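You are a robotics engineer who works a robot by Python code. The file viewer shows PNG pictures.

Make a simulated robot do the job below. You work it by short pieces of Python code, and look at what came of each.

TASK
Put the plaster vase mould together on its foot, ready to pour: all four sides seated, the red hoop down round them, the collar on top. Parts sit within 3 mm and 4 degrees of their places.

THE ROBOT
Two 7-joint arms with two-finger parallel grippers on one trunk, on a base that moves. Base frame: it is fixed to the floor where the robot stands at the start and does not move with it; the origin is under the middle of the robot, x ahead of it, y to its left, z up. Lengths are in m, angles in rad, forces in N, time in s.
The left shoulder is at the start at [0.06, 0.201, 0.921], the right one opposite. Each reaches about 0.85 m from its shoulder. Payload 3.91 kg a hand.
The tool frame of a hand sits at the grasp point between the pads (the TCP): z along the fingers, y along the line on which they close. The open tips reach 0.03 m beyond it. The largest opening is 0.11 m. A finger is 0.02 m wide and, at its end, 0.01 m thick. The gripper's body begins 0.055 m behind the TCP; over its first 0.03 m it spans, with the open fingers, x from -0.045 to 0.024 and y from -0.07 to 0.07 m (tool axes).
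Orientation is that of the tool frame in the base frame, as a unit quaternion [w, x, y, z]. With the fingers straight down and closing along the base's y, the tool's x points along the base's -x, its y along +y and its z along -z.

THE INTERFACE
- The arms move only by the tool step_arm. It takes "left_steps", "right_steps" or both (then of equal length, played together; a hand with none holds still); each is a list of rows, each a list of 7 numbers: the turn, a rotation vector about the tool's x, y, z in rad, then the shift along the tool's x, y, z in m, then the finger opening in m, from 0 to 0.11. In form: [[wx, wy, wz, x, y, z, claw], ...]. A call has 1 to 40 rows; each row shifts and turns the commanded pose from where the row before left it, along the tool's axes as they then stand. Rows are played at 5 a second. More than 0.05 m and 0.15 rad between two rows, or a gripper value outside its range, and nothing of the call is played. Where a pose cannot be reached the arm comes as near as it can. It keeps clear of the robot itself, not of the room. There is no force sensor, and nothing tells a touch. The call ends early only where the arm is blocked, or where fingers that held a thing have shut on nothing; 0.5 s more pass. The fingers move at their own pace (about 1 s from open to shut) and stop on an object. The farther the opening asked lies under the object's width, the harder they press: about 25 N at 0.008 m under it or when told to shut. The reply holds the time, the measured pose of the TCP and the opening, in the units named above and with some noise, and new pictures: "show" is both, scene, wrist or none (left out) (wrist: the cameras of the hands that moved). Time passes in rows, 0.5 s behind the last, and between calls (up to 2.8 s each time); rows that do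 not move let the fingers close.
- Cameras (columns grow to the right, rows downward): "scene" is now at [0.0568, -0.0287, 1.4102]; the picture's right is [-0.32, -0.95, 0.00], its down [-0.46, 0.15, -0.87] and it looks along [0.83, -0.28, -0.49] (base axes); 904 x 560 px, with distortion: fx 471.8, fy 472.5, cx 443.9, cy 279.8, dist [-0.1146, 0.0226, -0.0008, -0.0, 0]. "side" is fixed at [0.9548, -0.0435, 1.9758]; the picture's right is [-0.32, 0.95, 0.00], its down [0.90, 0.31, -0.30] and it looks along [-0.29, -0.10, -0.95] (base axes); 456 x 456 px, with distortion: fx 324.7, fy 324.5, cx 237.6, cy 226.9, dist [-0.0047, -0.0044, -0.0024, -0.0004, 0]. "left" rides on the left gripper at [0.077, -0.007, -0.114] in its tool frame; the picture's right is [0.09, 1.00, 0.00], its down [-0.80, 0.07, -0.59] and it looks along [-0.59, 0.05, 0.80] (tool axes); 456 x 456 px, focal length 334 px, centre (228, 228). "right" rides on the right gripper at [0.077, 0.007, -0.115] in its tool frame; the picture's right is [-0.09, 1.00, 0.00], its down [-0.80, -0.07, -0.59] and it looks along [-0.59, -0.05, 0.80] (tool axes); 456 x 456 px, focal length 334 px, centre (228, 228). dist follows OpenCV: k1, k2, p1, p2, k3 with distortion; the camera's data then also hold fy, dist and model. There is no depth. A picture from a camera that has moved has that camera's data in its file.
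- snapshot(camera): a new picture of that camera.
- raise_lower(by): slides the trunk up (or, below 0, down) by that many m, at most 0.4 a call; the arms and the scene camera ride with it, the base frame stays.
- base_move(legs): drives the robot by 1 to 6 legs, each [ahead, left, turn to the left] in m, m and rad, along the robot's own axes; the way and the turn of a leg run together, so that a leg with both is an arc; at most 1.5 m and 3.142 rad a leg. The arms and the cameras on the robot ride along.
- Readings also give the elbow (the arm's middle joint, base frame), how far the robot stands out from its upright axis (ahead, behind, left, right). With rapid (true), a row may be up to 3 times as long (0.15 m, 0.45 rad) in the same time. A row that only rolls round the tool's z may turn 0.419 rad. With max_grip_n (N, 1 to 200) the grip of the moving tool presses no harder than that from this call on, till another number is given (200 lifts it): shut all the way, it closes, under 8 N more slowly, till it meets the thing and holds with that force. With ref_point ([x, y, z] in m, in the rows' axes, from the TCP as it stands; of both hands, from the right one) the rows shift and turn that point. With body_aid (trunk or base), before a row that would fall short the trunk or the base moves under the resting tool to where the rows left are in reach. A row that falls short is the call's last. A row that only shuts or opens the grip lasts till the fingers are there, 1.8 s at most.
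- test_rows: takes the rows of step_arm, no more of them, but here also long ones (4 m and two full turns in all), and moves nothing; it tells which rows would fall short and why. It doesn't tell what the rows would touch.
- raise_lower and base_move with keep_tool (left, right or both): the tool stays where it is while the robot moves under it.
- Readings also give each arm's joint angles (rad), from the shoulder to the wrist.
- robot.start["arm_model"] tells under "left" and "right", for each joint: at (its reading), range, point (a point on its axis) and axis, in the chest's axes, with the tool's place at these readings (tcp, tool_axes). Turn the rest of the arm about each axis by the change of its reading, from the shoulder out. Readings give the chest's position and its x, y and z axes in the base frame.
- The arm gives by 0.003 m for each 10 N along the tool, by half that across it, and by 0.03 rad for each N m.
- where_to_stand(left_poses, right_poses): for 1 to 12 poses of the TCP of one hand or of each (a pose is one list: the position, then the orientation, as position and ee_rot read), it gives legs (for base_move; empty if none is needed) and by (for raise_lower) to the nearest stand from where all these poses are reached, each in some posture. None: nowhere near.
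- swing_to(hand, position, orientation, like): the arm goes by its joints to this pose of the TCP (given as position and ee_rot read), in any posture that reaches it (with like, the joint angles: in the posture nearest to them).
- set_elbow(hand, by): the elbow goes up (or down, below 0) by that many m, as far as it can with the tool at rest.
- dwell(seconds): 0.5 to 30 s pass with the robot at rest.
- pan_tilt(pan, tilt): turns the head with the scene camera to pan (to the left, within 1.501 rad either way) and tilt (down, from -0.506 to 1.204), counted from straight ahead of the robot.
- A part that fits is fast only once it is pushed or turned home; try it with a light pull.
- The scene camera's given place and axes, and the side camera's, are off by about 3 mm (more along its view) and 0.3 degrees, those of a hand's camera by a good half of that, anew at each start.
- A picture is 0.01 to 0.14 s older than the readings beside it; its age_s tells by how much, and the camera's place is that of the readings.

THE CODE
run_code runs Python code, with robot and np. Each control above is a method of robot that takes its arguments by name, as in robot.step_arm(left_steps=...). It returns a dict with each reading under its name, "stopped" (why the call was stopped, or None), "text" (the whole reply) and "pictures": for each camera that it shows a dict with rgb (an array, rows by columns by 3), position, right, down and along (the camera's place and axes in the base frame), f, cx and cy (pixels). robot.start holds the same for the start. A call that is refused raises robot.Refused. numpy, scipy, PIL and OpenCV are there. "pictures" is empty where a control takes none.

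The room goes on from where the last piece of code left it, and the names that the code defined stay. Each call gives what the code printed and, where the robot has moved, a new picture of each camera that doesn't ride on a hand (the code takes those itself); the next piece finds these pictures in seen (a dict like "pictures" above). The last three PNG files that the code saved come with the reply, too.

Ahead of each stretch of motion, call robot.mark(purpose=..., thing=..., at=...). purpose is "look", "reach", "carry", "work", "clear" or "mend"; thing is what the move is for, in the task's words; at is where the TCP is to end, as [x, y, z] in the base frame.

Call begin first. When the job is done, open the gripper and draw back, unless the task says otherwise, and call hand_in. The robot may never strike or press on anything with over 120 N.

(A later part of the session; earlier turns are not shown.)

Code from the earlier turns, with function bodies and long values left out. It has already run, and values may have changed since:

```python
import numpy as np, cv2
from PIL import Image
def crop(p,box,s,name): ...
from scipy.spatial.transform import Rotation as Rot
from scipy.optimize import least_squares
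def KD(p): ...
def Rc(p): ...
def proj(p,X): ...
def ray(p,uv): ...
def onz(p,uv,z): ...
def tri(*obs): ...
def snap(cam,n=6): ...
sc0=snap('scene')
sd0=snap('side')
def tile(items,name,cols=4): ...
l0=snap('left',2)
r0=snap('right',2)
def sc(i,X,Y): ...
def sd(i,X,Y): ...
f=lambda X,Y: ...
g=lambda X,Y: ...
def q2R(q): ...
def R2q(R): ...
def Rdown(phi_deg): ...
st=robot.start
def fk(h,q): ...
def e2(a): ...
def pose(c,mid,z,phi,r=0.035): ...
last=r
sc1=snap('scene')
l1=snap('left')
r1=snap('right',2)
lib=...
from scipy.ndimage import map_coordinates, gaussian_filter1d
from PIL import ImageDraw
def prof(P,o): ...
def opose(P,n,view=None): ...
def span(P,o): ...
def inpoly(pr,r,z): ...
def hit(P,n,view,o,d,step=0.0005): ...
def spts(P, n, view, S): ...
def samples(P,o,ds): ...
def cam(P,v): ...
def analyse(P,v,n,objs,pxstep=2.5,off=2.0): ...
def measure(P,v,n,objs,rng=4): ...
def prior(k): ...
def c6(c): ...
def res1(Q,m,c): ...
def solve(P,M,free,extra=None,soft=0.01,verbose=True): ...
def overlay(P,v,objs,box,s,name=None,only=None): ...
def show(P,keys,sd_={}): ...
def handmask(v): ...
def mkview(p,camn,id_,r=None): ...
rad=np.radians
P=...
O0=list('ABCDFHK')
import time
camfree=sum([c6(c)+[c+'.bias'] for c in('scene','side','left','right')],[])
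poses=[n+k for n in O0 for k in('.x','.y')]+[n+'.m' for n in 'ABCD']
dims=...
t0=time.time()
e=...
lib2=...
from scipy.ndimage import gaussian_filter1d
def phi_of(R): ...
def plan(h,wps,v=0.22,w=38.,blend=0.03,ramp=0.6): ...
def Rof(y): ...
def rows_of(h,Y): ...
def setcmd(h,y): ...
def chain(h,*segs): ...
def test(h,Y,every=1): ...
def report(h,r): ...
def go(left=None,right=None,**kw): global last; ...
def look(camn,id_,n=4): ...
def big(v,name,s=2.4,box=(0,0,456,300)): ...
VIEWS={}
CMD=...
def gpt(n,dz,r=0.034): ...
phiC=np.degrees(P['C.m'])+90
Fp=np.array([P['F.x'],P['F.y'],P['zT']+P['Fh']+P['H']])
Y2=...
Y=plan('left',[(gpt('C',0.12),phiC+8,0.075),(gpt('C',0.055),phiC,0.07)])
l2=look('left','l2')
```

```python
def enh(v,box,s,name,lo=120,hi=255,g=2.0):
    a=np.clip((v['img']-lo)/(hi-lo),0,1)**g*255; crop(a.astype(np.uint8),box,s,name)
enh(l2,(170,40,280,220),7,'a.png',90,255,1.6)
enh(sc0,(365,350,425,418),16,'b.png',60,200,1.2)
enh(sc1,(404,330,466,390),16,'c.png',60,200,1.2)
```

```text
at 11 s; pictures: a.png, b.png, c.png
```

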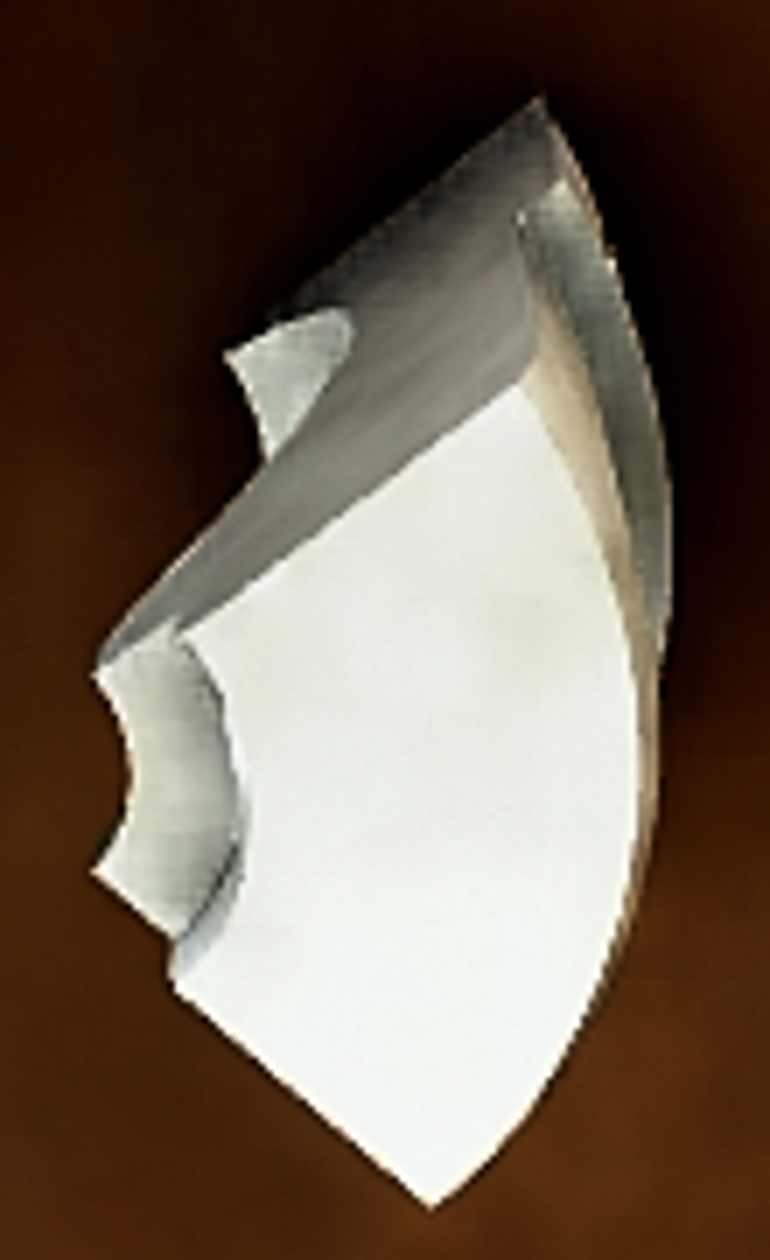

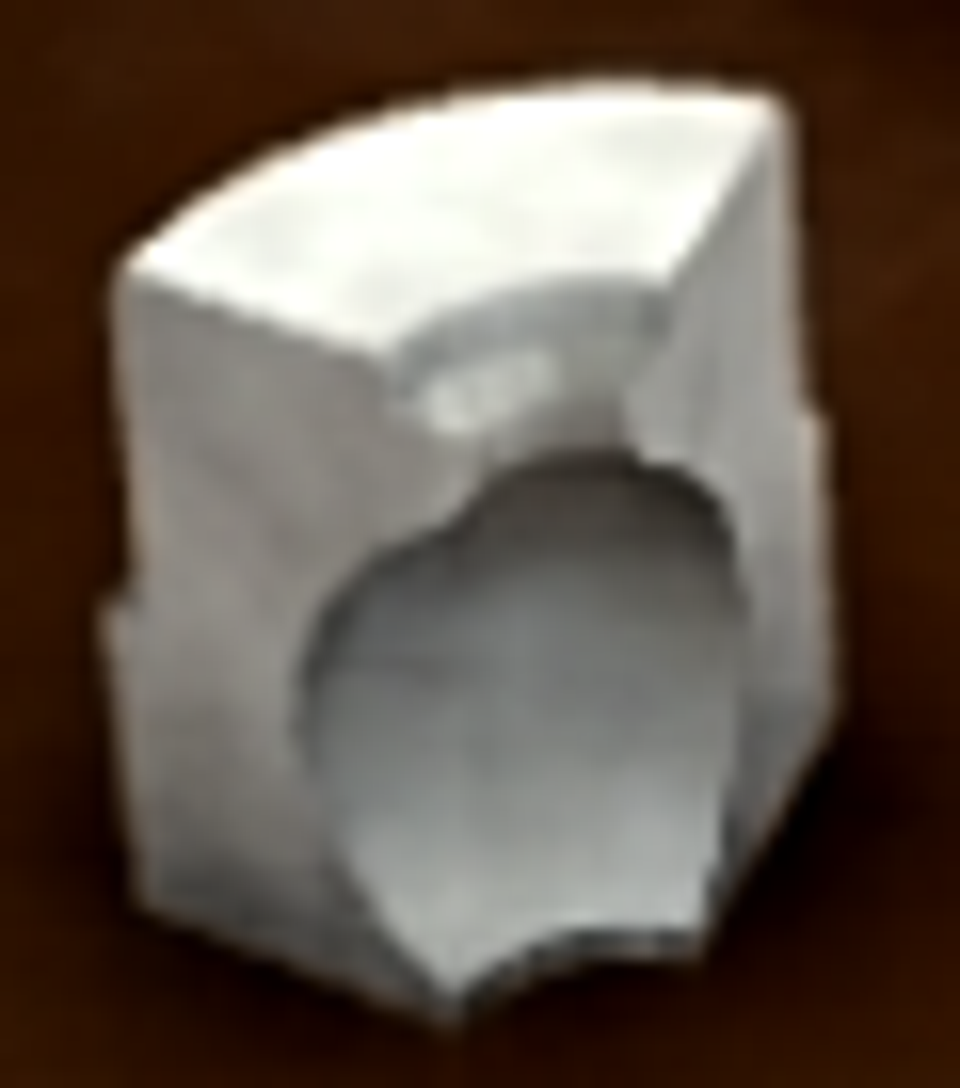

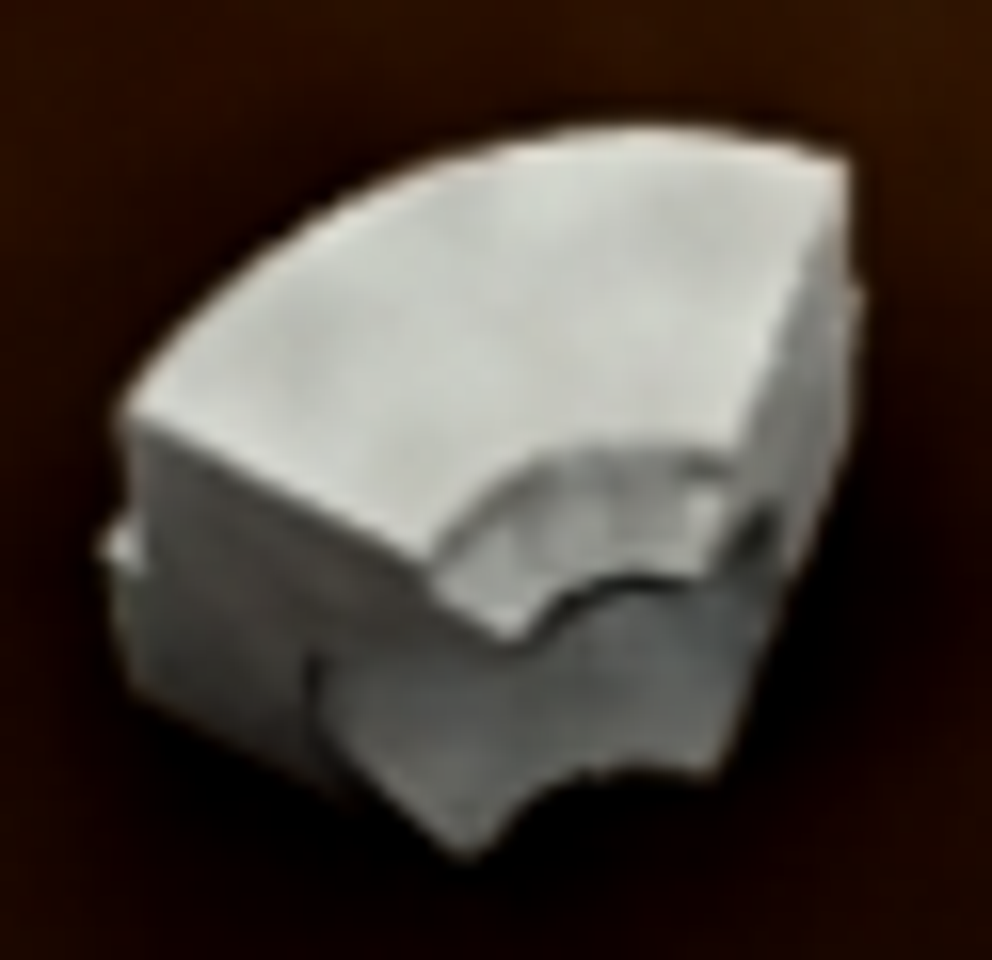

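```python
lib=lib.replace("(P['Rl2'],P['hs']),(P['Rs'],P['hs']),(P['Rt'],P['H']),(P['rf'],P['H']),(P['rn'],P['zn']),(P['rn2'],P['zn2']),(0.028,0.060),(0.036,0.040),(0.032,0.020),(P['rb'],0.004)","(P['Rl'],P['hs']),(P['Rs'],P['hs']),(P['Rc'],P['hc']),(P['Rt'],P['H']),(P['rf'],P['H']),(P['rf2'],P['zn']),(P['rn'],P['zn']),(P['rn2'],P['zn2']),(0.031,0.055),(0.037,0.035),(0.032,0.016),(P['rb'],0.004)")
lib=lib.replace("[0,1,2,3,4,5,6,7,11])","[0,1,2,3,4,5,6,7,8,9,13])").replace("for i in (0,1,3,4,5,6):","for i in (0,1,3,4,5,6,7,8):")
exec(lib)
P.update(Rc=0.055,hc=0.080,Rt=0.052,Rs=0.055,rf=0.022,rf2=0.021,zn=0.083,rn=0.013,rn2=0.013,zn2=0.073,rb=0.02,K0=0.005,K1=0.016,K2=0.040)
MOUNT={'left':[],'right':[]}
def addmount(h,p,r):
    R=q2R(r[h+'_ee_rot']); MOUNT[h].append((Rc(p)@(np.array(r[h+'_position'])-p['position']),Rc(p)@R))
def clean(v):
    h=v['cam']; t=np.mean([m[0] for m in MOUNT[h]],0); R=Rot.from_matrix([m[1] for m in MOUNT[h]]).mean().as_matrix()
    v['pt']=v['position']+Rc(v).T@t; v['Rt']=Rc(v).T@R
addmount('left',l0,st);addmount('right',r0,st)
for v in(l1,r1,l2): addmount(v['cam'],v,v['r']); VIEWS[v['id']]=v
print([m[0] for m in MOUNT['left']])
def look(camn,id_,n=4):
    v=mkview(snap(camn,n),camn,id_,last); VIEWS[id_]=v
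    if camn in MOUNT:
        addmount(camn,v,last); o='right' if camn=='left' else 'left'; addmount(o,snap(o,1),last)
        for w in VIEWS.values():
            if w['cam'] in MOUNT: clean(w)
        c=CMD[camn]; v['cmd']=dict(c)
        print(id_,'tcp by camera',v['pt'],'minus cmd mm',np.round(1000*(v['pt']-c['p']),1),'rot',np.round(np.degrees(Rot.from_matrix(v['Rt']@Rof(np.r_[c['p'],c['phi'],0,c['tilt']]).T).as_rotvec()),2))
    return v
for v in(l1,r1,l2): clean(v)
a=lambda X,Y:(170+X/7,40+Y/7); b=lambda X,Y:(365+X/16,350+Y/16); c_=lambda X,Y:(404+X/16,330+Y/16)
CORN=[(l2,'C',[(1,.5),(2,.5),(3,.5),(4,.5),(5,.5),(6,.5),(7,.5),(8,.5),(8,-.5),(7,-.5),(6,-.5),(5,-.5),(13,.5)],[a(541,94),a(566,180),a(518,216),a(538,345),a(521,381),a(177,635),a(170,622),a(95,675),a(90,872),a(174,940),a(170,988),a(432,1212),a(222,355)],0.5),
(sc0,'C',[(5,.5),(6,.5),(7,.5),(8,.5),(6,-.5),(8,-.5),(9,-.5),(5,-.5),(2,.5),(2,-.5),(0,.5),(0,-.5)],[b(122,262),b(385,362),b(392,405),b(468,437),b(672,285),b(622,398),b(635,458),b(782,97),b(100,603),b(826,415),b(455,1030),b(700,958)],0.5),
(sc1,'C',[(5,.5),(6,.5),(8,.5),(6,-.5),(5,-.5)],[c_(125,403),c_(425,567),c_(515,645),c_(742,455),c_(845,158)],0.5)]
def corn(Q): return np.concatenate([((proj(cam(Q,v),spts(Q,n,v,np.array(S)))-np.array(uv))/s).ravel() for v,n,S,uv,s in CORN])
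dims=['zT','Rl','hs','Rs','Rc','hc','Rt','H','rf','rf2','zn','rn','rn2','zn2','rb','FR','FH','Hr','Hr0','HR','HR0','HH','KR','K1','sA','sB','sC','sD']
vf=c6('l2')+c6('l1')+c6('sc0')+c6('sc1')
M0=[m for v in(sc0,sc1,sd0,l1,r1) for n in O0 for m in [measure(P,v,n,[n],2)] if m is not None]
e=solve(P,M0,camfree+poses+dims,corn)
M0=[m for v in(sc0,sc1,sd0,l1,r1) for n in O0 for m in [measure(P,v,n,[n],2)] if m is not None]+[measure(P,l2,'C',['C'],3)]
e=solve(P,M0,camfree+poses+dims+vf,corn)
show(P,poses,e);show(P,dims,e);show(P,camfree,e)
overlay(P,l2,['C'],(170,40,280,220),6,'a.png')
print(l2['pt'],CMD['left'],gpt('C',0))
```

```text
[array([-0.0001, -0.0072,  0.1366]), array([-0.0006, -0.0061,  0.1383]), array([ 0.0001, -0.0059,  0.1395])]
A.x 1031.8±1.4; A.y 61.4±1.1; B.x 947.0±1.4; B.y -160.2±1.1; C.x 605.9±0.8; C.y -141.4±0.8; D.x 788.4±1.4; D.y -626.6±1.6; F.x 783.4±0.9; F.y 13.6±0.8; H.x 572.4±0.9; H.y -366.2±1.1; K.x 759.5±1.1; K.y -438.7±1.3; A.m 193.7±0.5; B.m 140.5±1.0; C.m 3.8±0.2; D.m 207.9±0.5
zT 841.6±1.3; Rl 59.8±0.4; hs 41.5±0.6; Rs 55.1±0.4; Rc 54.8±0.3; hc 83.0±0.8; Rt 53.1±0.3; H 89.0±0.4; rf 22.4±0.2; rf2 21.1±0.3; zn 82.3±0.5; rn 12.8±0.2; rn2 13.8±0.4; zn2 73.7±1.2; rb 19.8±0.3; FR 72.1±0.2; FH 26.1±0.6; Hr 53.4±0.2; Hr0 55.1±0.3; HR 61.5±0.2; HR0 60.0±0.3; HH 14.6±0.6; KR 60.2±0.3; K1 16.7±0.7; sA 100.6±0.8; sB 67.9±1.0; sC 81.9±0.4; sD 109.9±1.2
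scene.w0 0.1±1.6; scene.w1 2.9±1.5; scene.w2 -1.8±1.3; scene.t0 1.6±1.2; scene.t1 -1.5±1.4; scene.t2 -1.3±1.4; scene.bias -0.1±0.1; side.w0 -4.4±2.2; side.w1 0.8±2.1; side.w2 -3.2±1.8; side.t0 0.0±2.4; side.t1 0.7±2.5; side.t2 -3.2±2.4; side.bias -0.0±0.1; left.w0 0.4±1.7; left.w1 -0.8±1.9; left.w2 0.0±1.7; left.t0 0.3±0.9; left.t1 -0.4±0.9; left.t2 -0.3±1.2; left.bias -0.1±0.1; right.w0 1.7±2.0; right.w1 1.0±2.2; right.w2 3.0±1.7; right.t0 -0.7±1.3; right.t1 -0.4±1.3; right.t2 3.0±1.4; right.bias 0.0±0.1
[ 0.6398 -0.138   0.9849] {'p': array([ 0.6398, -0.1389,  0.9848]), 'phi': np.float64(93.47296453602569), 'op': np.float64(0.07), 'tilt': array([0., 0.])} [ 0.6398 -0.1391  0.9306]
at 11 s; pictures: a.png
```

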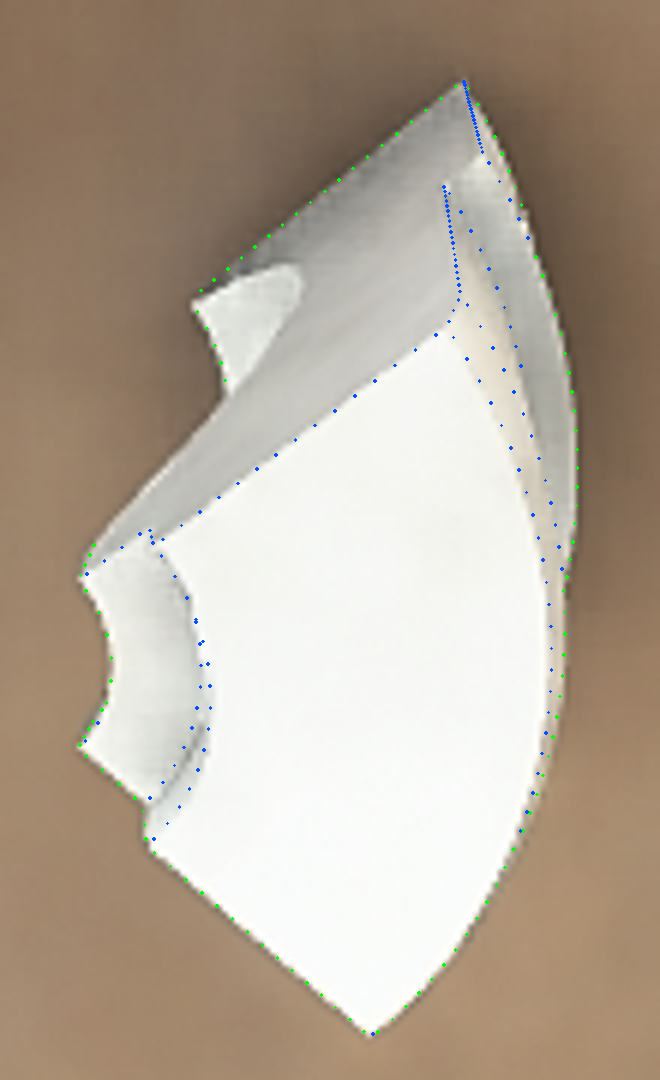

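```python
phiC=np.degrees(P['C.m'])+90
Y=chain('left',([(gpt('C',-0.001,0.0324),phiC,0.06)],dict(v=0.1,ramp=0.4)),('grip',0.034))
go(left=Y)
l3=look('left','l3'); overlay(P,l3,['C'],(100,30,350,300),4,'a.png')
```

```text
left t 13.5 stopped None pos [0.6382, -0.1406, 0.9301] err mm [ 0.  -1.4  0.5] rot err deg [0.16 0.17 0.14] open 0.0443 
  q [-0.436, 0.764, 0.279, 2.206, -0.88, 0.621, 0.274] elbow [0.6765, 0.0419, 1.3891] chest [0.3621, -0.0732, 1.1258]
l3 tcp by camera [ 0.6385 -0.1399  0.9294] minus cmd mm [ 0.3 -0.6 -0.1] rot [0.18 0.29 0.12]
at 14 s; pictures: scene, side, a.png
```

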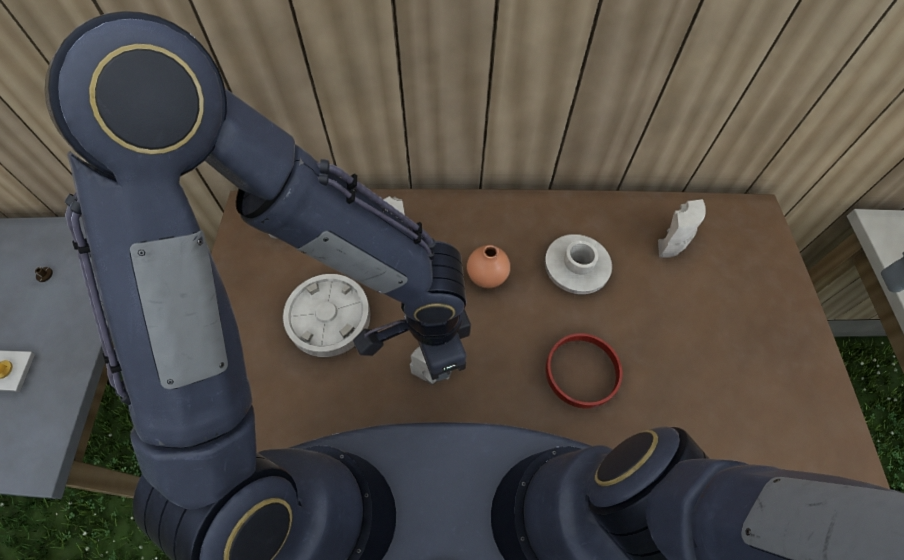

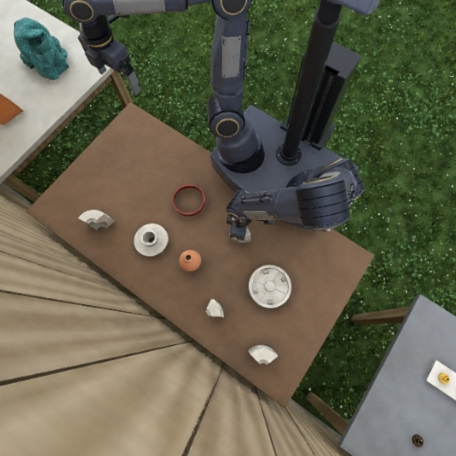

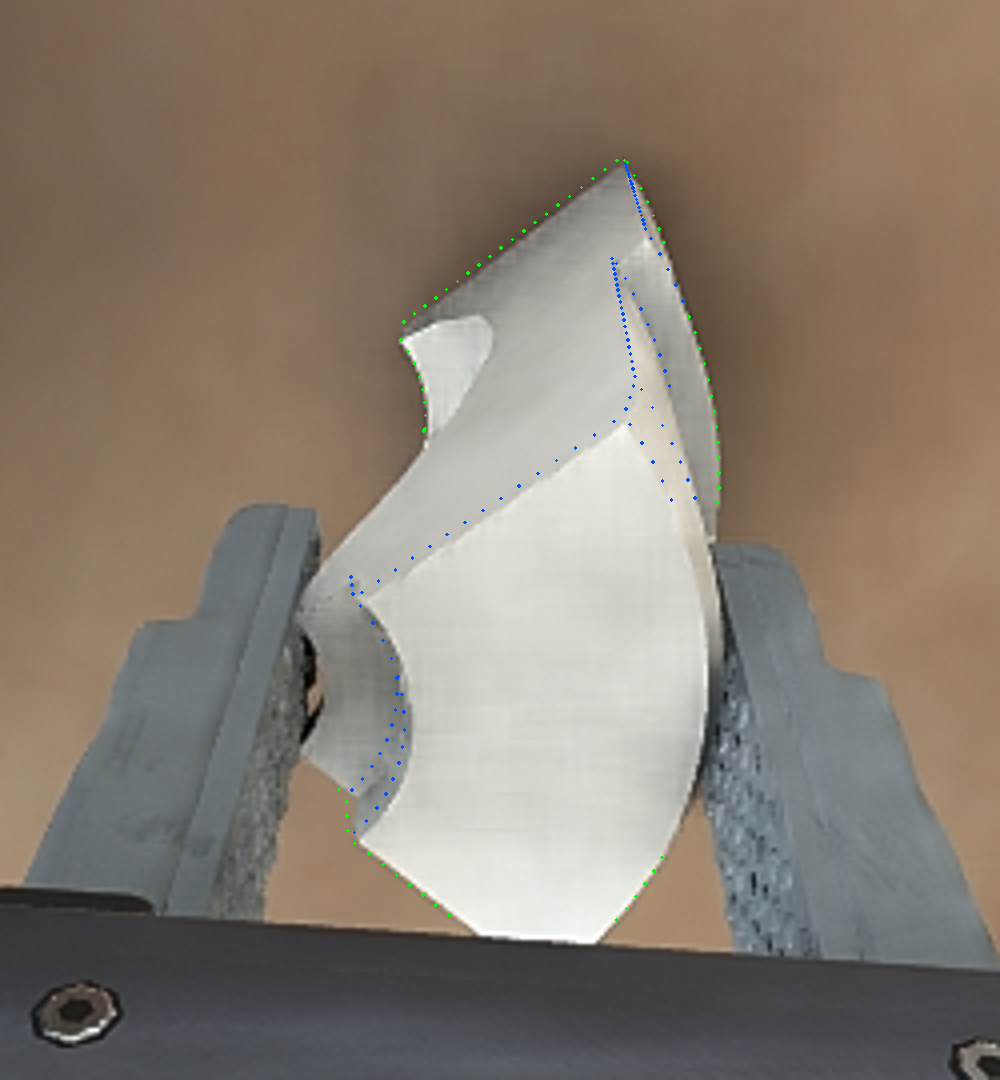

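```python
def lines(P,v,guess=(81,165,274,341),F='F',w=6):
    out=[];c=cam(P,v);g=v['img'].mean(2)
    for a0 in guess:
        A=np.arange(a0-w,a0+w,0.1);R=np.arange(0.028,0.058,0.0005)
        X=np.stack([P[F+'.x']+np.outer(np.cos(rad(A)),R),P[F+'.y']+np.outer(np.sin(rad(A)),R),np.full((len(A),len(R)),P['zT']+P['Fh'])],-1)
        uv=proj(c,X.reshape(-1,3))-0.5; s=map_coordinates(g,[uv[:,1],uv[:,0]],order=1).reshape(len(A),-1).mean(1)
        out.append(round(A[gaussian_filter1d(s,4).argmin()],1))
    return out
P['Fh']=0.020;P['Fhb']=0.024
for v in(sc0,sc1,sd0,l1): print(v['id'],lines(P,v))
def fpt(mid,dz,r): return np.array([P['F.x'],P['F.y'],P['zT']+P['Fh']+P['H']+dz])+r*e2(mid)
robot.mark(purpose='carry',thing='first mould side',at=fpt(123,0,0.0324).tolist())
p0=CMD['left']['p']
Y=plan('left',[(p0+[0,0,0.065],phiC+6,0.034),(fpt(123,0.045,0.0324),208,0.034),(fpt(123,0.024,0.0324),213,0.034)],v=0.15)
go(left=Y)
l4=look('left','l4'); s4=look('scene','s4'); big(l4,'a.png')
```

```text
sc0 [np.float64(80.7), np.float64(163.2), np.float64(275.0), np.float64(342.0)]
sc1 [np.float64(81.6), np.float64(162.9), np.float64(273.8), np.float64(341.4)]
sd0 [np.float64(81.5), np.float64(163.8), np.float64(272.7), np.float64(341.2)]
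l1 [np.float64(81.5), np.float64(163.7), np.float64(273.5), np.float64(341.1)]
left t 18.1 stopped None pos [0.7667, 0.0405, 0.9745] err mm [ 1.  -0.3 -0.1] rot err deg [0.08 0.14 0.24] open 0.0443 
  q [-0.131, 0.374, -0.148, 2.175, -0.497, 0.658, 1.258] elbow [0.6165, 0.1612, 1.4268] chest [0.3622, -0.0726, 1.1254]
l4 tcp by camera [0.7668 0.0402 0.9735] minus cmd mm [ 1.1 -0.6 -1. ] rot [0.07 0.24 0.25]
at 18 s; pictures: scene, side, a.png
```

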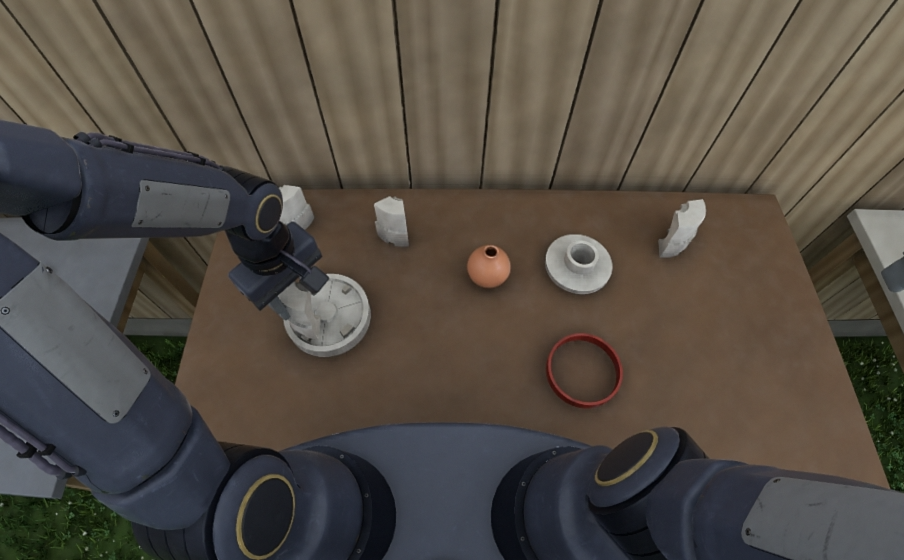

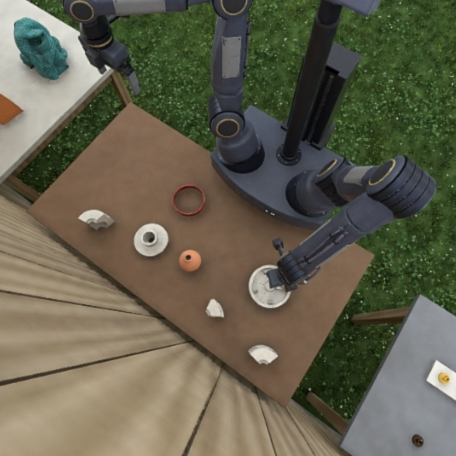

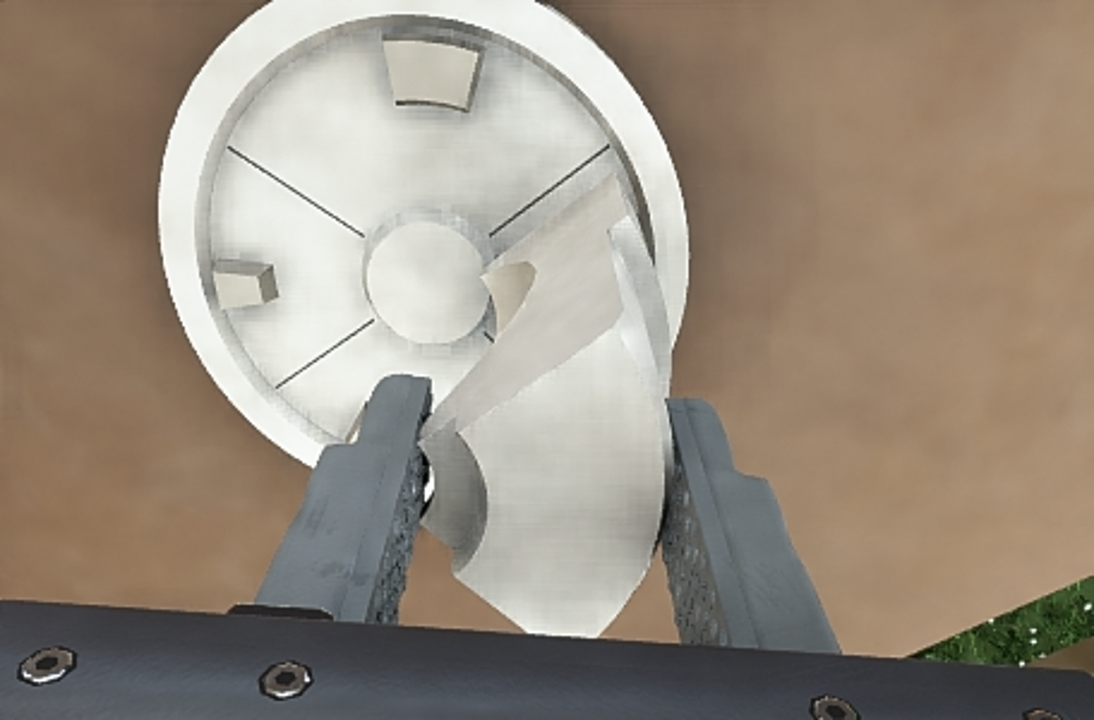

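```python
print(sc1['position'],s4['position'],sc1['along'],s4['along'])
lib3=r'''
def measure_int(P,v,n,objs,idx,rng=2,thr=3):
    S,uv,nr,sil=analyse(P,v,n,objs); k=(~sil)&idx(S); S,uv,nr=S[k],uv[k],nr[k]
    if not len(S): return None
    ks=np.arange(-rng-2,rng+2.01,0.25); tg=np.c_[-nr[:,1],nr[:,0]]; pf=0
    for s in(-1,0,1):
        pp=(uv+s*tg)[:,None]+nr[:,None]*ks[None,:,None]-0.5
        pf=pf+map_coordinates(v['img'].mean(2),[pp[...,1],pp[...,0]],order=1,mode='nearest')/3
    g=np.abs(gaussian_filter1d(pf,2.5,axis=1,order=1)*4)
    j=g[:,8:-8].argmax(1)+8; i=np.arange(len(j)); g0,g1,g2=g[i,j-1],g[i,j],g[i,j+1]
    ok=(g1>thr)&(g1>=g0)&(g1>=g2); k=ks[j]+0.25*0.5*(g0-g2)/(g0-2*g1+g2-1e-9)
    if not ok.any(): return None
    return dict(v=v,n=n,S=S[ok],uv=(uv+nr*k[:,None])[ok],nr=nr[ok],bias=False)
def lpts(P,k,R,F='F'):
    a=P['L%d'%k]+P[F+'.m']; return np.c_[P[F+'.x']+R*np.cos(a),P[F+'.y']+R*np.sin(a),np.full(len(R),P['zT']+P['Fh'])]
def mlines(P,v,objs,F='F',rng=4):
    out=[];c=cam(P,v);o=c['position']
    for k in range(4):
        R=np.arange(0.026,0.058,0.003);X=lpts(P,k,R,F);uv=proj(c,X);tg=uv[-1]-uv[0];tg/=np.linalg.norm(tg);nr=np.array([tg[1],-tg[0]])
        L=np.linalg.norm(X-o,axis=1); ok=(uv>5).all(1)&(uv[:,0]<v['rgb'].shape[1]-5)&(uv[:,1]<v['rgb'].shape[0]-5)
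        for s in(-3,0,3): ok&=np.min([hit(P,m,v,o,ray(c,uv+s*nr)) for m in objs],0)>L-0.01
        if 'mask' in v: ok&=~v['mask'][np.clip(uv[:,1],0,455).astype(int),np.clip(uv[:,0],0,455).astype(int)]
        if ok.sum()<3: continue
        ks=np.arange(-rng,rng+.01,0.1);pf=0
        for s in(-1,0,1):
            pp=(uv+s*tg)[:,None]+nr*ks[None,:,None]-0.5; pf=pf+map_coordinates(v['img'].mean(2),[pp[...,1],pp[...,0]],order=1)/3
        pf=gaussian_filter1d(pf,6,axis=1); j=pf.argmin(1); ok&=(np.median(pf,1)-pf.min(1)>5)&(j>3)&(j<len(ks)-4)
        if ok.any(): out.append((v,F,k,R[ok],(uv+nr*ks[j][:,None])[ok],nr))
    return out
def lres(Q,ML): return np.concatenate([np.zeros(0)]+[np.clip((proj(cam(Q,v),lpts(Q,k,R,F))-uv)@nr,-5,5)/0.6 for v,F,k,R,uv,nr in ML])
def setpose(P,n,R,t):
    m=np.arctan2(R[1,0],R[0,0]); w=Rot.from_matrix(R@Rot.from_rotvec([0,0,-m]).as_matrix()).as_rotvec()
    for k,x in zip('xyzmab',[*t,m+w[2],w[0],w[1]]): P[n+'.'+k]=x
def tohand(P,n,nh,v):
    R,t=opose(P,n,v); Rh=v['Rt']@np.diag([1,-1,-1.]); setpose(P,nh,Rh.T@R,Rh.T@(t-v['pt']))
def p6(n): return [n+'.'+k for k in 'xyzmab']
def p3(n): return [n+'.'+k for k in 'xym']
def stands(Q,n,v,z,sz=0.0003,sa=0.005):
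    R,t=opose(Q,n,v); return np.array([(t[2]+0.04*R[2,0]-z)/sz,R[0,2]/sa,R[1,2]/sa])
def nn(L): return [m for m in L if m is not None and len(m['S'])]
def rms(P,M): print([(m['v']['id'],m['n'],len(m['S']),round(float(np.median(np.abs(res1(P,m,cam(P,m['v']))))),2)) for m in M])
'''
exec(lib3)
for k,a_ in enumerate((81.5,163.5,273.5,341.2)): P['L%d'%k]=rad(a_)
tohand(P,'C','Ch',l3); show(P,p6('Ch'))
fd=['Fh','Fr','Fr2','Fb','Fhb','L0','L1','L2','L3']
for rng in (4,2):
    M1=nn([measure(P,l3,'Ch',['Ch'],rng),measure(P,l4,'F',['F','Ch'],rng)])
    ML=mlines(P,l4,['F','Ch'],rng=rng+1)+mlines(P,l1,['F'],rng=2)+mlines(P,sc1,['F'],rng=2)+mlines(P,sc0,['F'],rng=2)
    e=solve(P,M0+M1,camfree+poses+dims+vf+c6('l4')+p6('Ch')+['Fh','L0','L1','L2','L3'],lambda Q:np.r_[corn(Q),lres(Q,ML),stands(Q,'Ch',l3,Q['zT'])])
show(P,poses+p6('Ch'),e);show(P,dims+fd,e);show(P,camfree+c6('l4'),e);rms(P,M1)
overlay(P,l4,['F','Ch'],(55,0,305,270),4.4,'a.png')
```

```text
[ 0.3973 -0.0822  1.572 ] [ 0.398  -0.0826  1.5715] [ 0.4774 -0.1367 -0.868 ] [ 0.4769 -0.1363 -0.8683]
Ch.x 0.4±0.0; Ch.y 32.3±0.0; Ch.z -88.2±0.0; Ch.m -90.1±0.0; Ch.a -0.3±0.0; Ch.b 0.2±0.0
A.x 1033.1±0.8; A.y 61.2±0.7; B.x 947.9±1.0; B.y -161.0±0.8; C.x 605.7±0.5; C.y -142.2±0.5; D.x 789.0±1.1; D.y -628.2±1.3; F.x 783.8±0.4; F.y 13.2±0.4; H.x 572.4±0.7; H.y -367.4±0.8; K.x 759.9±0.8; K.y -440.1±0.9; A.m 193.7±0.5; B.m 140.6±1.0; C.m 3.9±0.2; D.m 207.9±0.5; Ch.x -1.2±0.5; Ch.y 32.1±0.5; Ch.z -89.4±1.2; Ch.m -90.1±0.4; Ch.a -0.2±0.2; Ch.b 0.3±0.2
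zT 840.6±1.2; Rl 60.2±0.3; hs 41.5±0.6; Rs 55.4±0.4; Rc 55.2±0.3; hc 83.2±0.8; Rt 53.4±0.3; H 89.3±0.4; rf 22.5±0.2; rf2 21.3±0.3; zn 82.5±0.4; rn 12.9±0.2; rn2 13.8±0.4; zn2 74.0±1.2; rb 19.9±0.3; FR 72.3±0.2; FH 26.0±0.5; Hr 53.5±0.2; Hr0 55.3±0.3; HR 61.6±0.2; HR0 60.1±0.3; HH 14.7±0.6; KR 60.3±0.3; K1 16.7±0.7; sA 100.3±0.8; sB 67.7±1.0; sC 81.9±0.4; sD 109.6±1.2; Fh 20.8±0.4; Fr 63.0±0.0; Fr2 61.0±0.0; Fb 17.0±0.0; Fhb 24.0±0.0; L0 81.8±0.4; L1 163.5±0.2; L2 273.4±0.3; L3 341.4±0.2
scene.w0 0.1±1.5; scene.w1 3.1±1.4; scene.w2 -1.7±1.3; scene.t0 2.5±1.1; scene.t1 -1.4±1.4; scene.t2 -2.0±1.3; scene.bias -0.1±0.1; side.w0 -4.3±2.2; side.w1 1.2±2.1; side.w2 -3.3±1.8; side.t0 -0.2±2.4; side.t1 0.7±2.5; side.t2 -4.6±2.1; side.bias -0.0±0.1; left.w0 0.4±1.4; left.w1 -0.9±1.5; left.w2 -0.2±1.6; left.t0 0.3±0.5; left.t1 0.3±0.7; left.t2 -0.8±1.0; left.bias -0.0±0.1; right.w0 2.0±2.0; right.w1 2.2±2.1; right.w2 3.3±1.7; right.t0 -1.5±1.3; right.t1 -0.3±1.2; right.t2 2.8±1.4; right.bias 0.0±0.1; l4.w0 0.2±0.8; l4.w1 0.1±0.8; l4.w2 0.0±0.8; l4.t0 -0.0±0.4; l4.t1 0.3±0.4; l4.t2 -0.3±0.3
[('l3', 'Ch', 67, 0.09), ('l4', 'F', 121, 0.1)]
at 18 s; pictures: a.png
```

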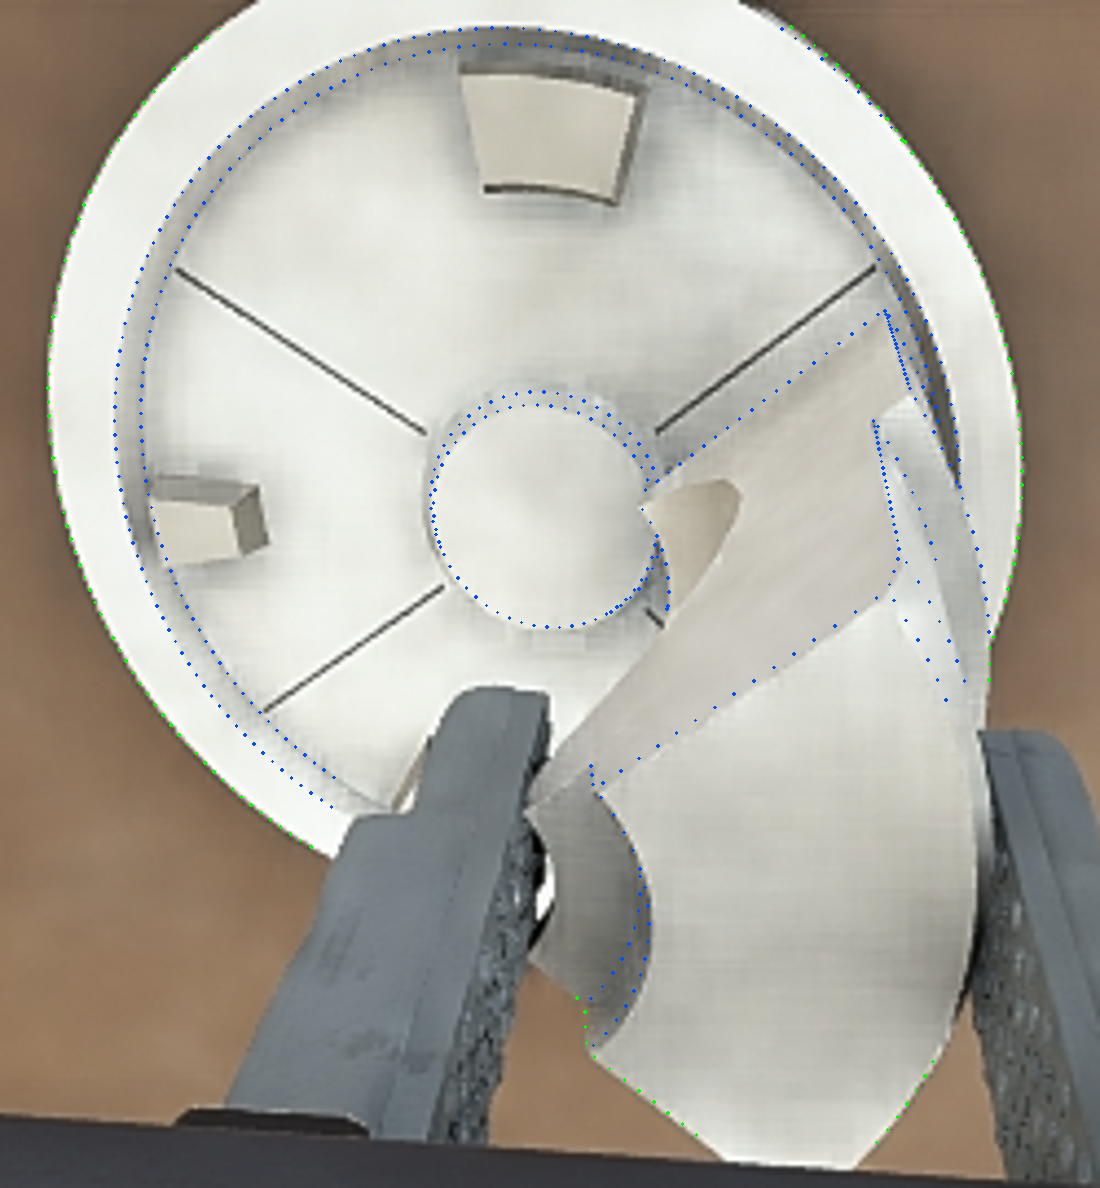

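```python
lib4=r'''
def handpose(P,v):
    R=Rc(v); w=np.array([P.get(v['id']+'.w%d'%i,0) for i in range(3)]); t=np.array([P.get(v['id']+'.t%d'%i,0) for i in range(3)])
    W=Rot.from_rotvec(-R.T@w).as_matrix()
    return W@v['Rt']@np.diag([1,-1,-1.]), v['position']+R.T@t+W@(v['pt']-v['position'])
def opose(P,n,view=None):
    R=Rot.from_rotvec([P.get(n+'.a',0),P.get(n+'.b',0),0]).as_matrix()@Rot.from_rotvec([0,0,P.get(n+'.m',0)]).as_matrix()
    t=np.array([P[n+'.x'],P[n+'.y'],P[n+'.z'] if n+'.z' in P else P['zT']+(P['Fh'] if n[1:2]=='f' else 0)])
    if n[1:2]=='h':
        Rh,th=handpose(P,view); return Rh@R, th+Rh@t
    return R,t
def midof(o,F='F'):
    k='CDBA'.index(o); a,b=P['L%d'%k],P['L%d'%((k+1)%4)]; return (a+((b-a)%(2*np.pi))/2+P[F+'.m'])%(2*np.pi)
def seat(o,out=0.0002,F='F'):
    m=midof(o,F); return Rot.from_rotvec([0,0,m]).as_matrix(), np.array([P[F+'.x']+out*np.cos(m),P[F+'.y']+out*np.sin(m),P['zT']+P['Fh']])
def correction(h,n,v,Rg,tg,tilt=True):
    R,t=opose(P,n,v); dR=Rg@R.T; w=Rot.from_matrix(dR).as_rotvec(); Rh,th=handpose(P,v)
    ref=np.array([0.04 if n[0] in 'ABCD' else 0,0,0])
    if not tilt: w[:2]=0; dR=Rot.from_rotvec(w).as_matrix()
    new=(tg+Rg@ref)+dR@(th-(t+R@ref)); c=CMD[h]
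    print('shift mm',np.round(1000*(new-th),1),'rot deg',np.round(np.degrees(Rot.from_matrix(Rg@R.T).as_rotvec()),2))
    return c['p']+new-th, c['phi']+np.degrees(w[2]), c['tilt']+w[:2]
'''
exec(lib4)
p,ph,tl=correction('left','Ch',l4,*seat('C'))
Z=np.array([0,0,1.])
Y=plan('left',[(p+0.011*Z,ph,0.034,tl),(p-0.0005*Z,ph,0.034,tl)],v=0.025,ramp=0.3,blend=0)
go(left=Y)
l5=look('left','l5')
for rng in(3,2):
    M2=nn([measure(P,l5,'F',['F','Ch'],rng)]); ML2=mlines(P,l5,['F','Ch'],rng=3)
    e=solve(P,M2,c6('l5'),lambda Q:lres(Q,ML2))
show(P,c6('l5'),e); rms(P,M2); correction('left','Ch',l5,*seat('C'))
overlay(P,l5,['F','Ch'],(45,0,305,270),4.2,'a.png')
```

```text
shift mm [ -1.4   0.1 -23.4] rot deg [-0.45 -0.1  -0.43]
left t 19.9 stopped None pos [0.7633, 0.0414, 0.9523] err mm [-1.   0.6  1.6] rot err deg [ 0.09  0.11 -0.05] open 0.0443 
  q [-0.115, 0.433, -0.168, 2.196, -0.525, 0.565, 1.265] elbow [0.6323, 0.1518, 1.4201] chest [0.3621, -0.0726, 1.1254]
l5 tcp by camera [0.7643 0.0414 0.9516] minus cmd mm [0.1 0.6 0.9] rot [0.07 0.1  0.13]
l5.w0 0.3±0.7; l5.w1 0.7±0.7; l5.w2 0.1±0.7; l5.t0 -0.7±0.2; l5.t1 0.3±0.2; l5.t2 0.1±0.1
[('l5', 'F', 122, 0.1)]
shift mm [ 0.3 -0.7 -1.2] rot deg [0.02 0.17 0.13]
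at 20 s; pictures: scene, side, a.png
```

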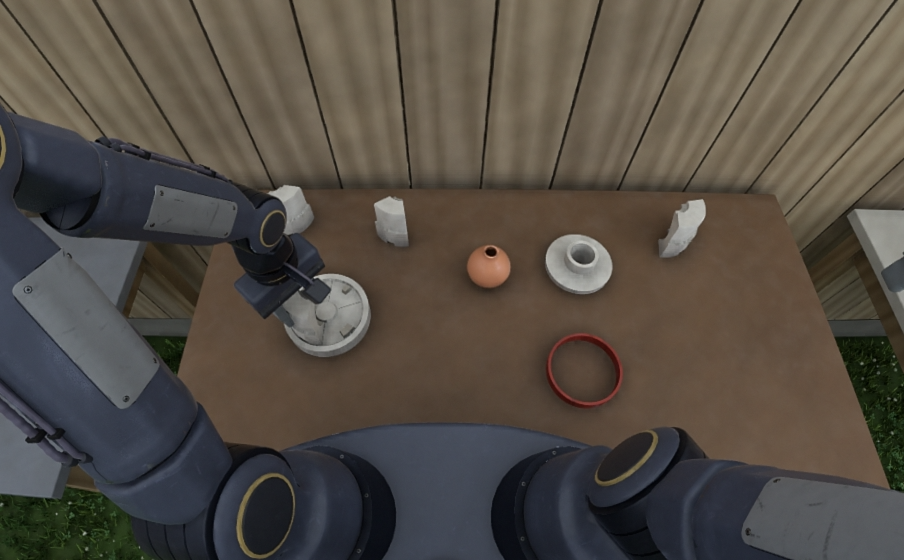

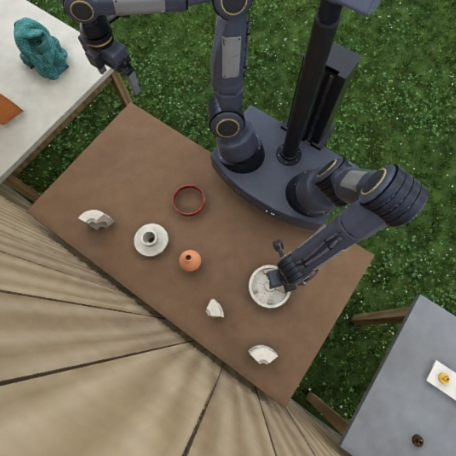

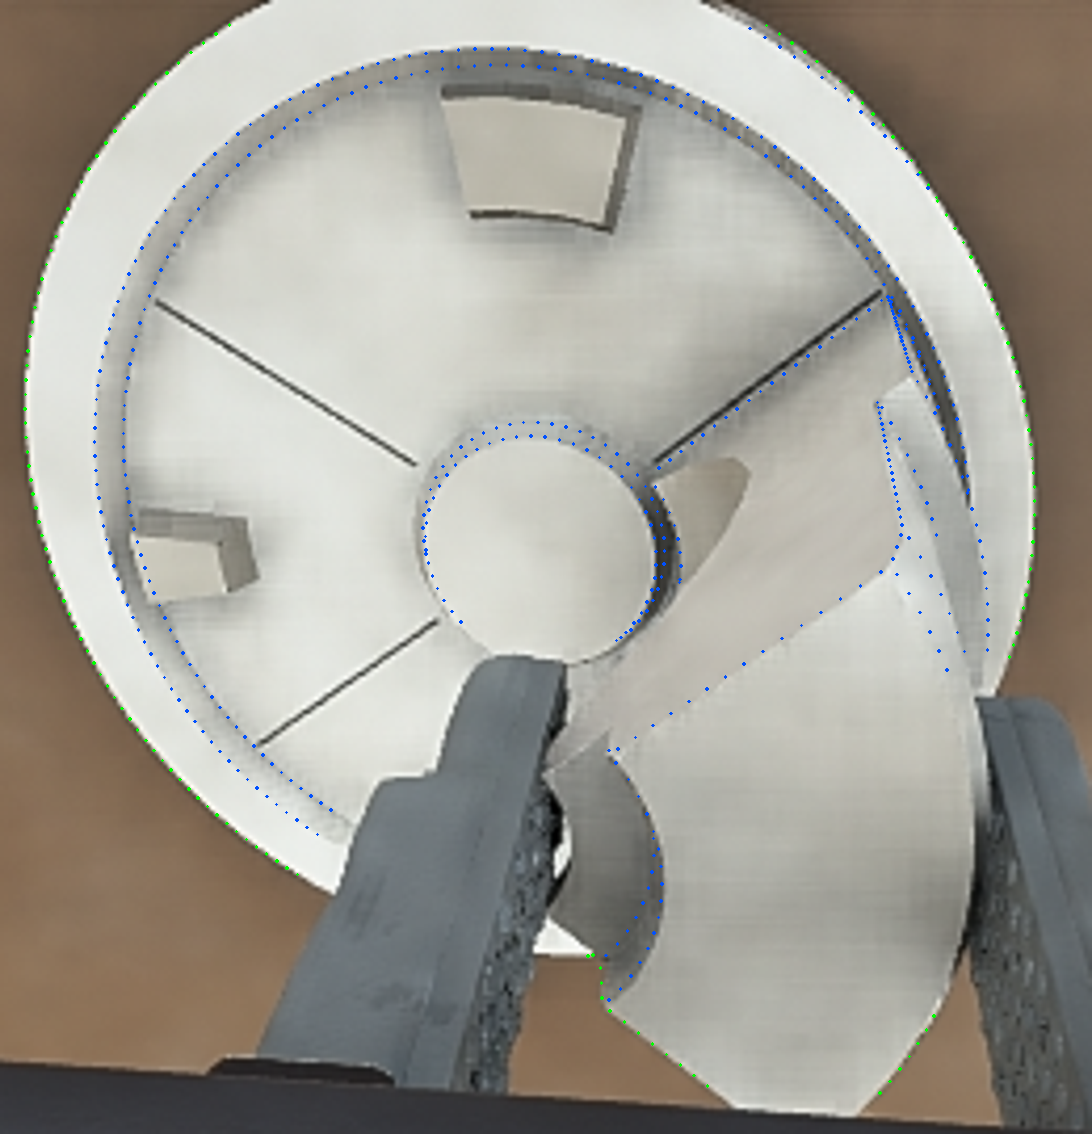

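```python
c=CMD['left']; p=c['p']+np.array([0.0002,-0.0006,-0.0018])
go(left=plan('left',[(p,c['phi'],0.034,c['tilt'])],v=0.02,ramp=0.2))
l6=look('left','l6')
def reg(v,objs,F='F',which=None):
    for rng in(3,2):
        M=nn([measure(P,v,n,objs,rng) for n in which or [F]]); ML_=mlines(P,v,objs,F,rng=3)
        e=solve(P,M,c6(v['id']),lambda Q:lres(Q,ML_))
    show(P,c6(v['id']),e); rms(P,M); return M,ML_
M3,ML3=reg(l6,['F','Ch']); correction('left','Ch',l6,*seat('C'))
overlay(P,l6,['F','Ch'],(165,40,305,270),5,'a.png')
```

```text
left t 20.7 stopped None pos [0.7652, 0.0401, 0.9517] err mm [ 0.7 -0.1  2.8] rot err deg [ 0.09  0.11 -0.05] open 0.0443 
  q [-0.117, 0.436, -0.168, 2.192, -0.525, 0.567, 1.267] elbow [0.6351, 0.1516, 1.4226] chest [0.3622, -0.073, 1.1261]
l6 tcp by camera [0.7651 0.0411 0.9513] minus cmd mm [0.6 0.8 2.4] rot [0.04 0.06 0.02]
l6.w0 -0.2±0.7; l6.w1 0.5±0.7; l6.w2 0.2±0.7; l6.t0 -0.5±0.2; l6.t1 -0.2±0.2; l6.t2 -0.4±0.1
[('l6', 'F', 123, 0.1)]
shift mm [ 0.3 -0.1 -1. ] rot deg [0.07 0.18 0.24]
at 21 s; pictures: scene, side, a.png
```

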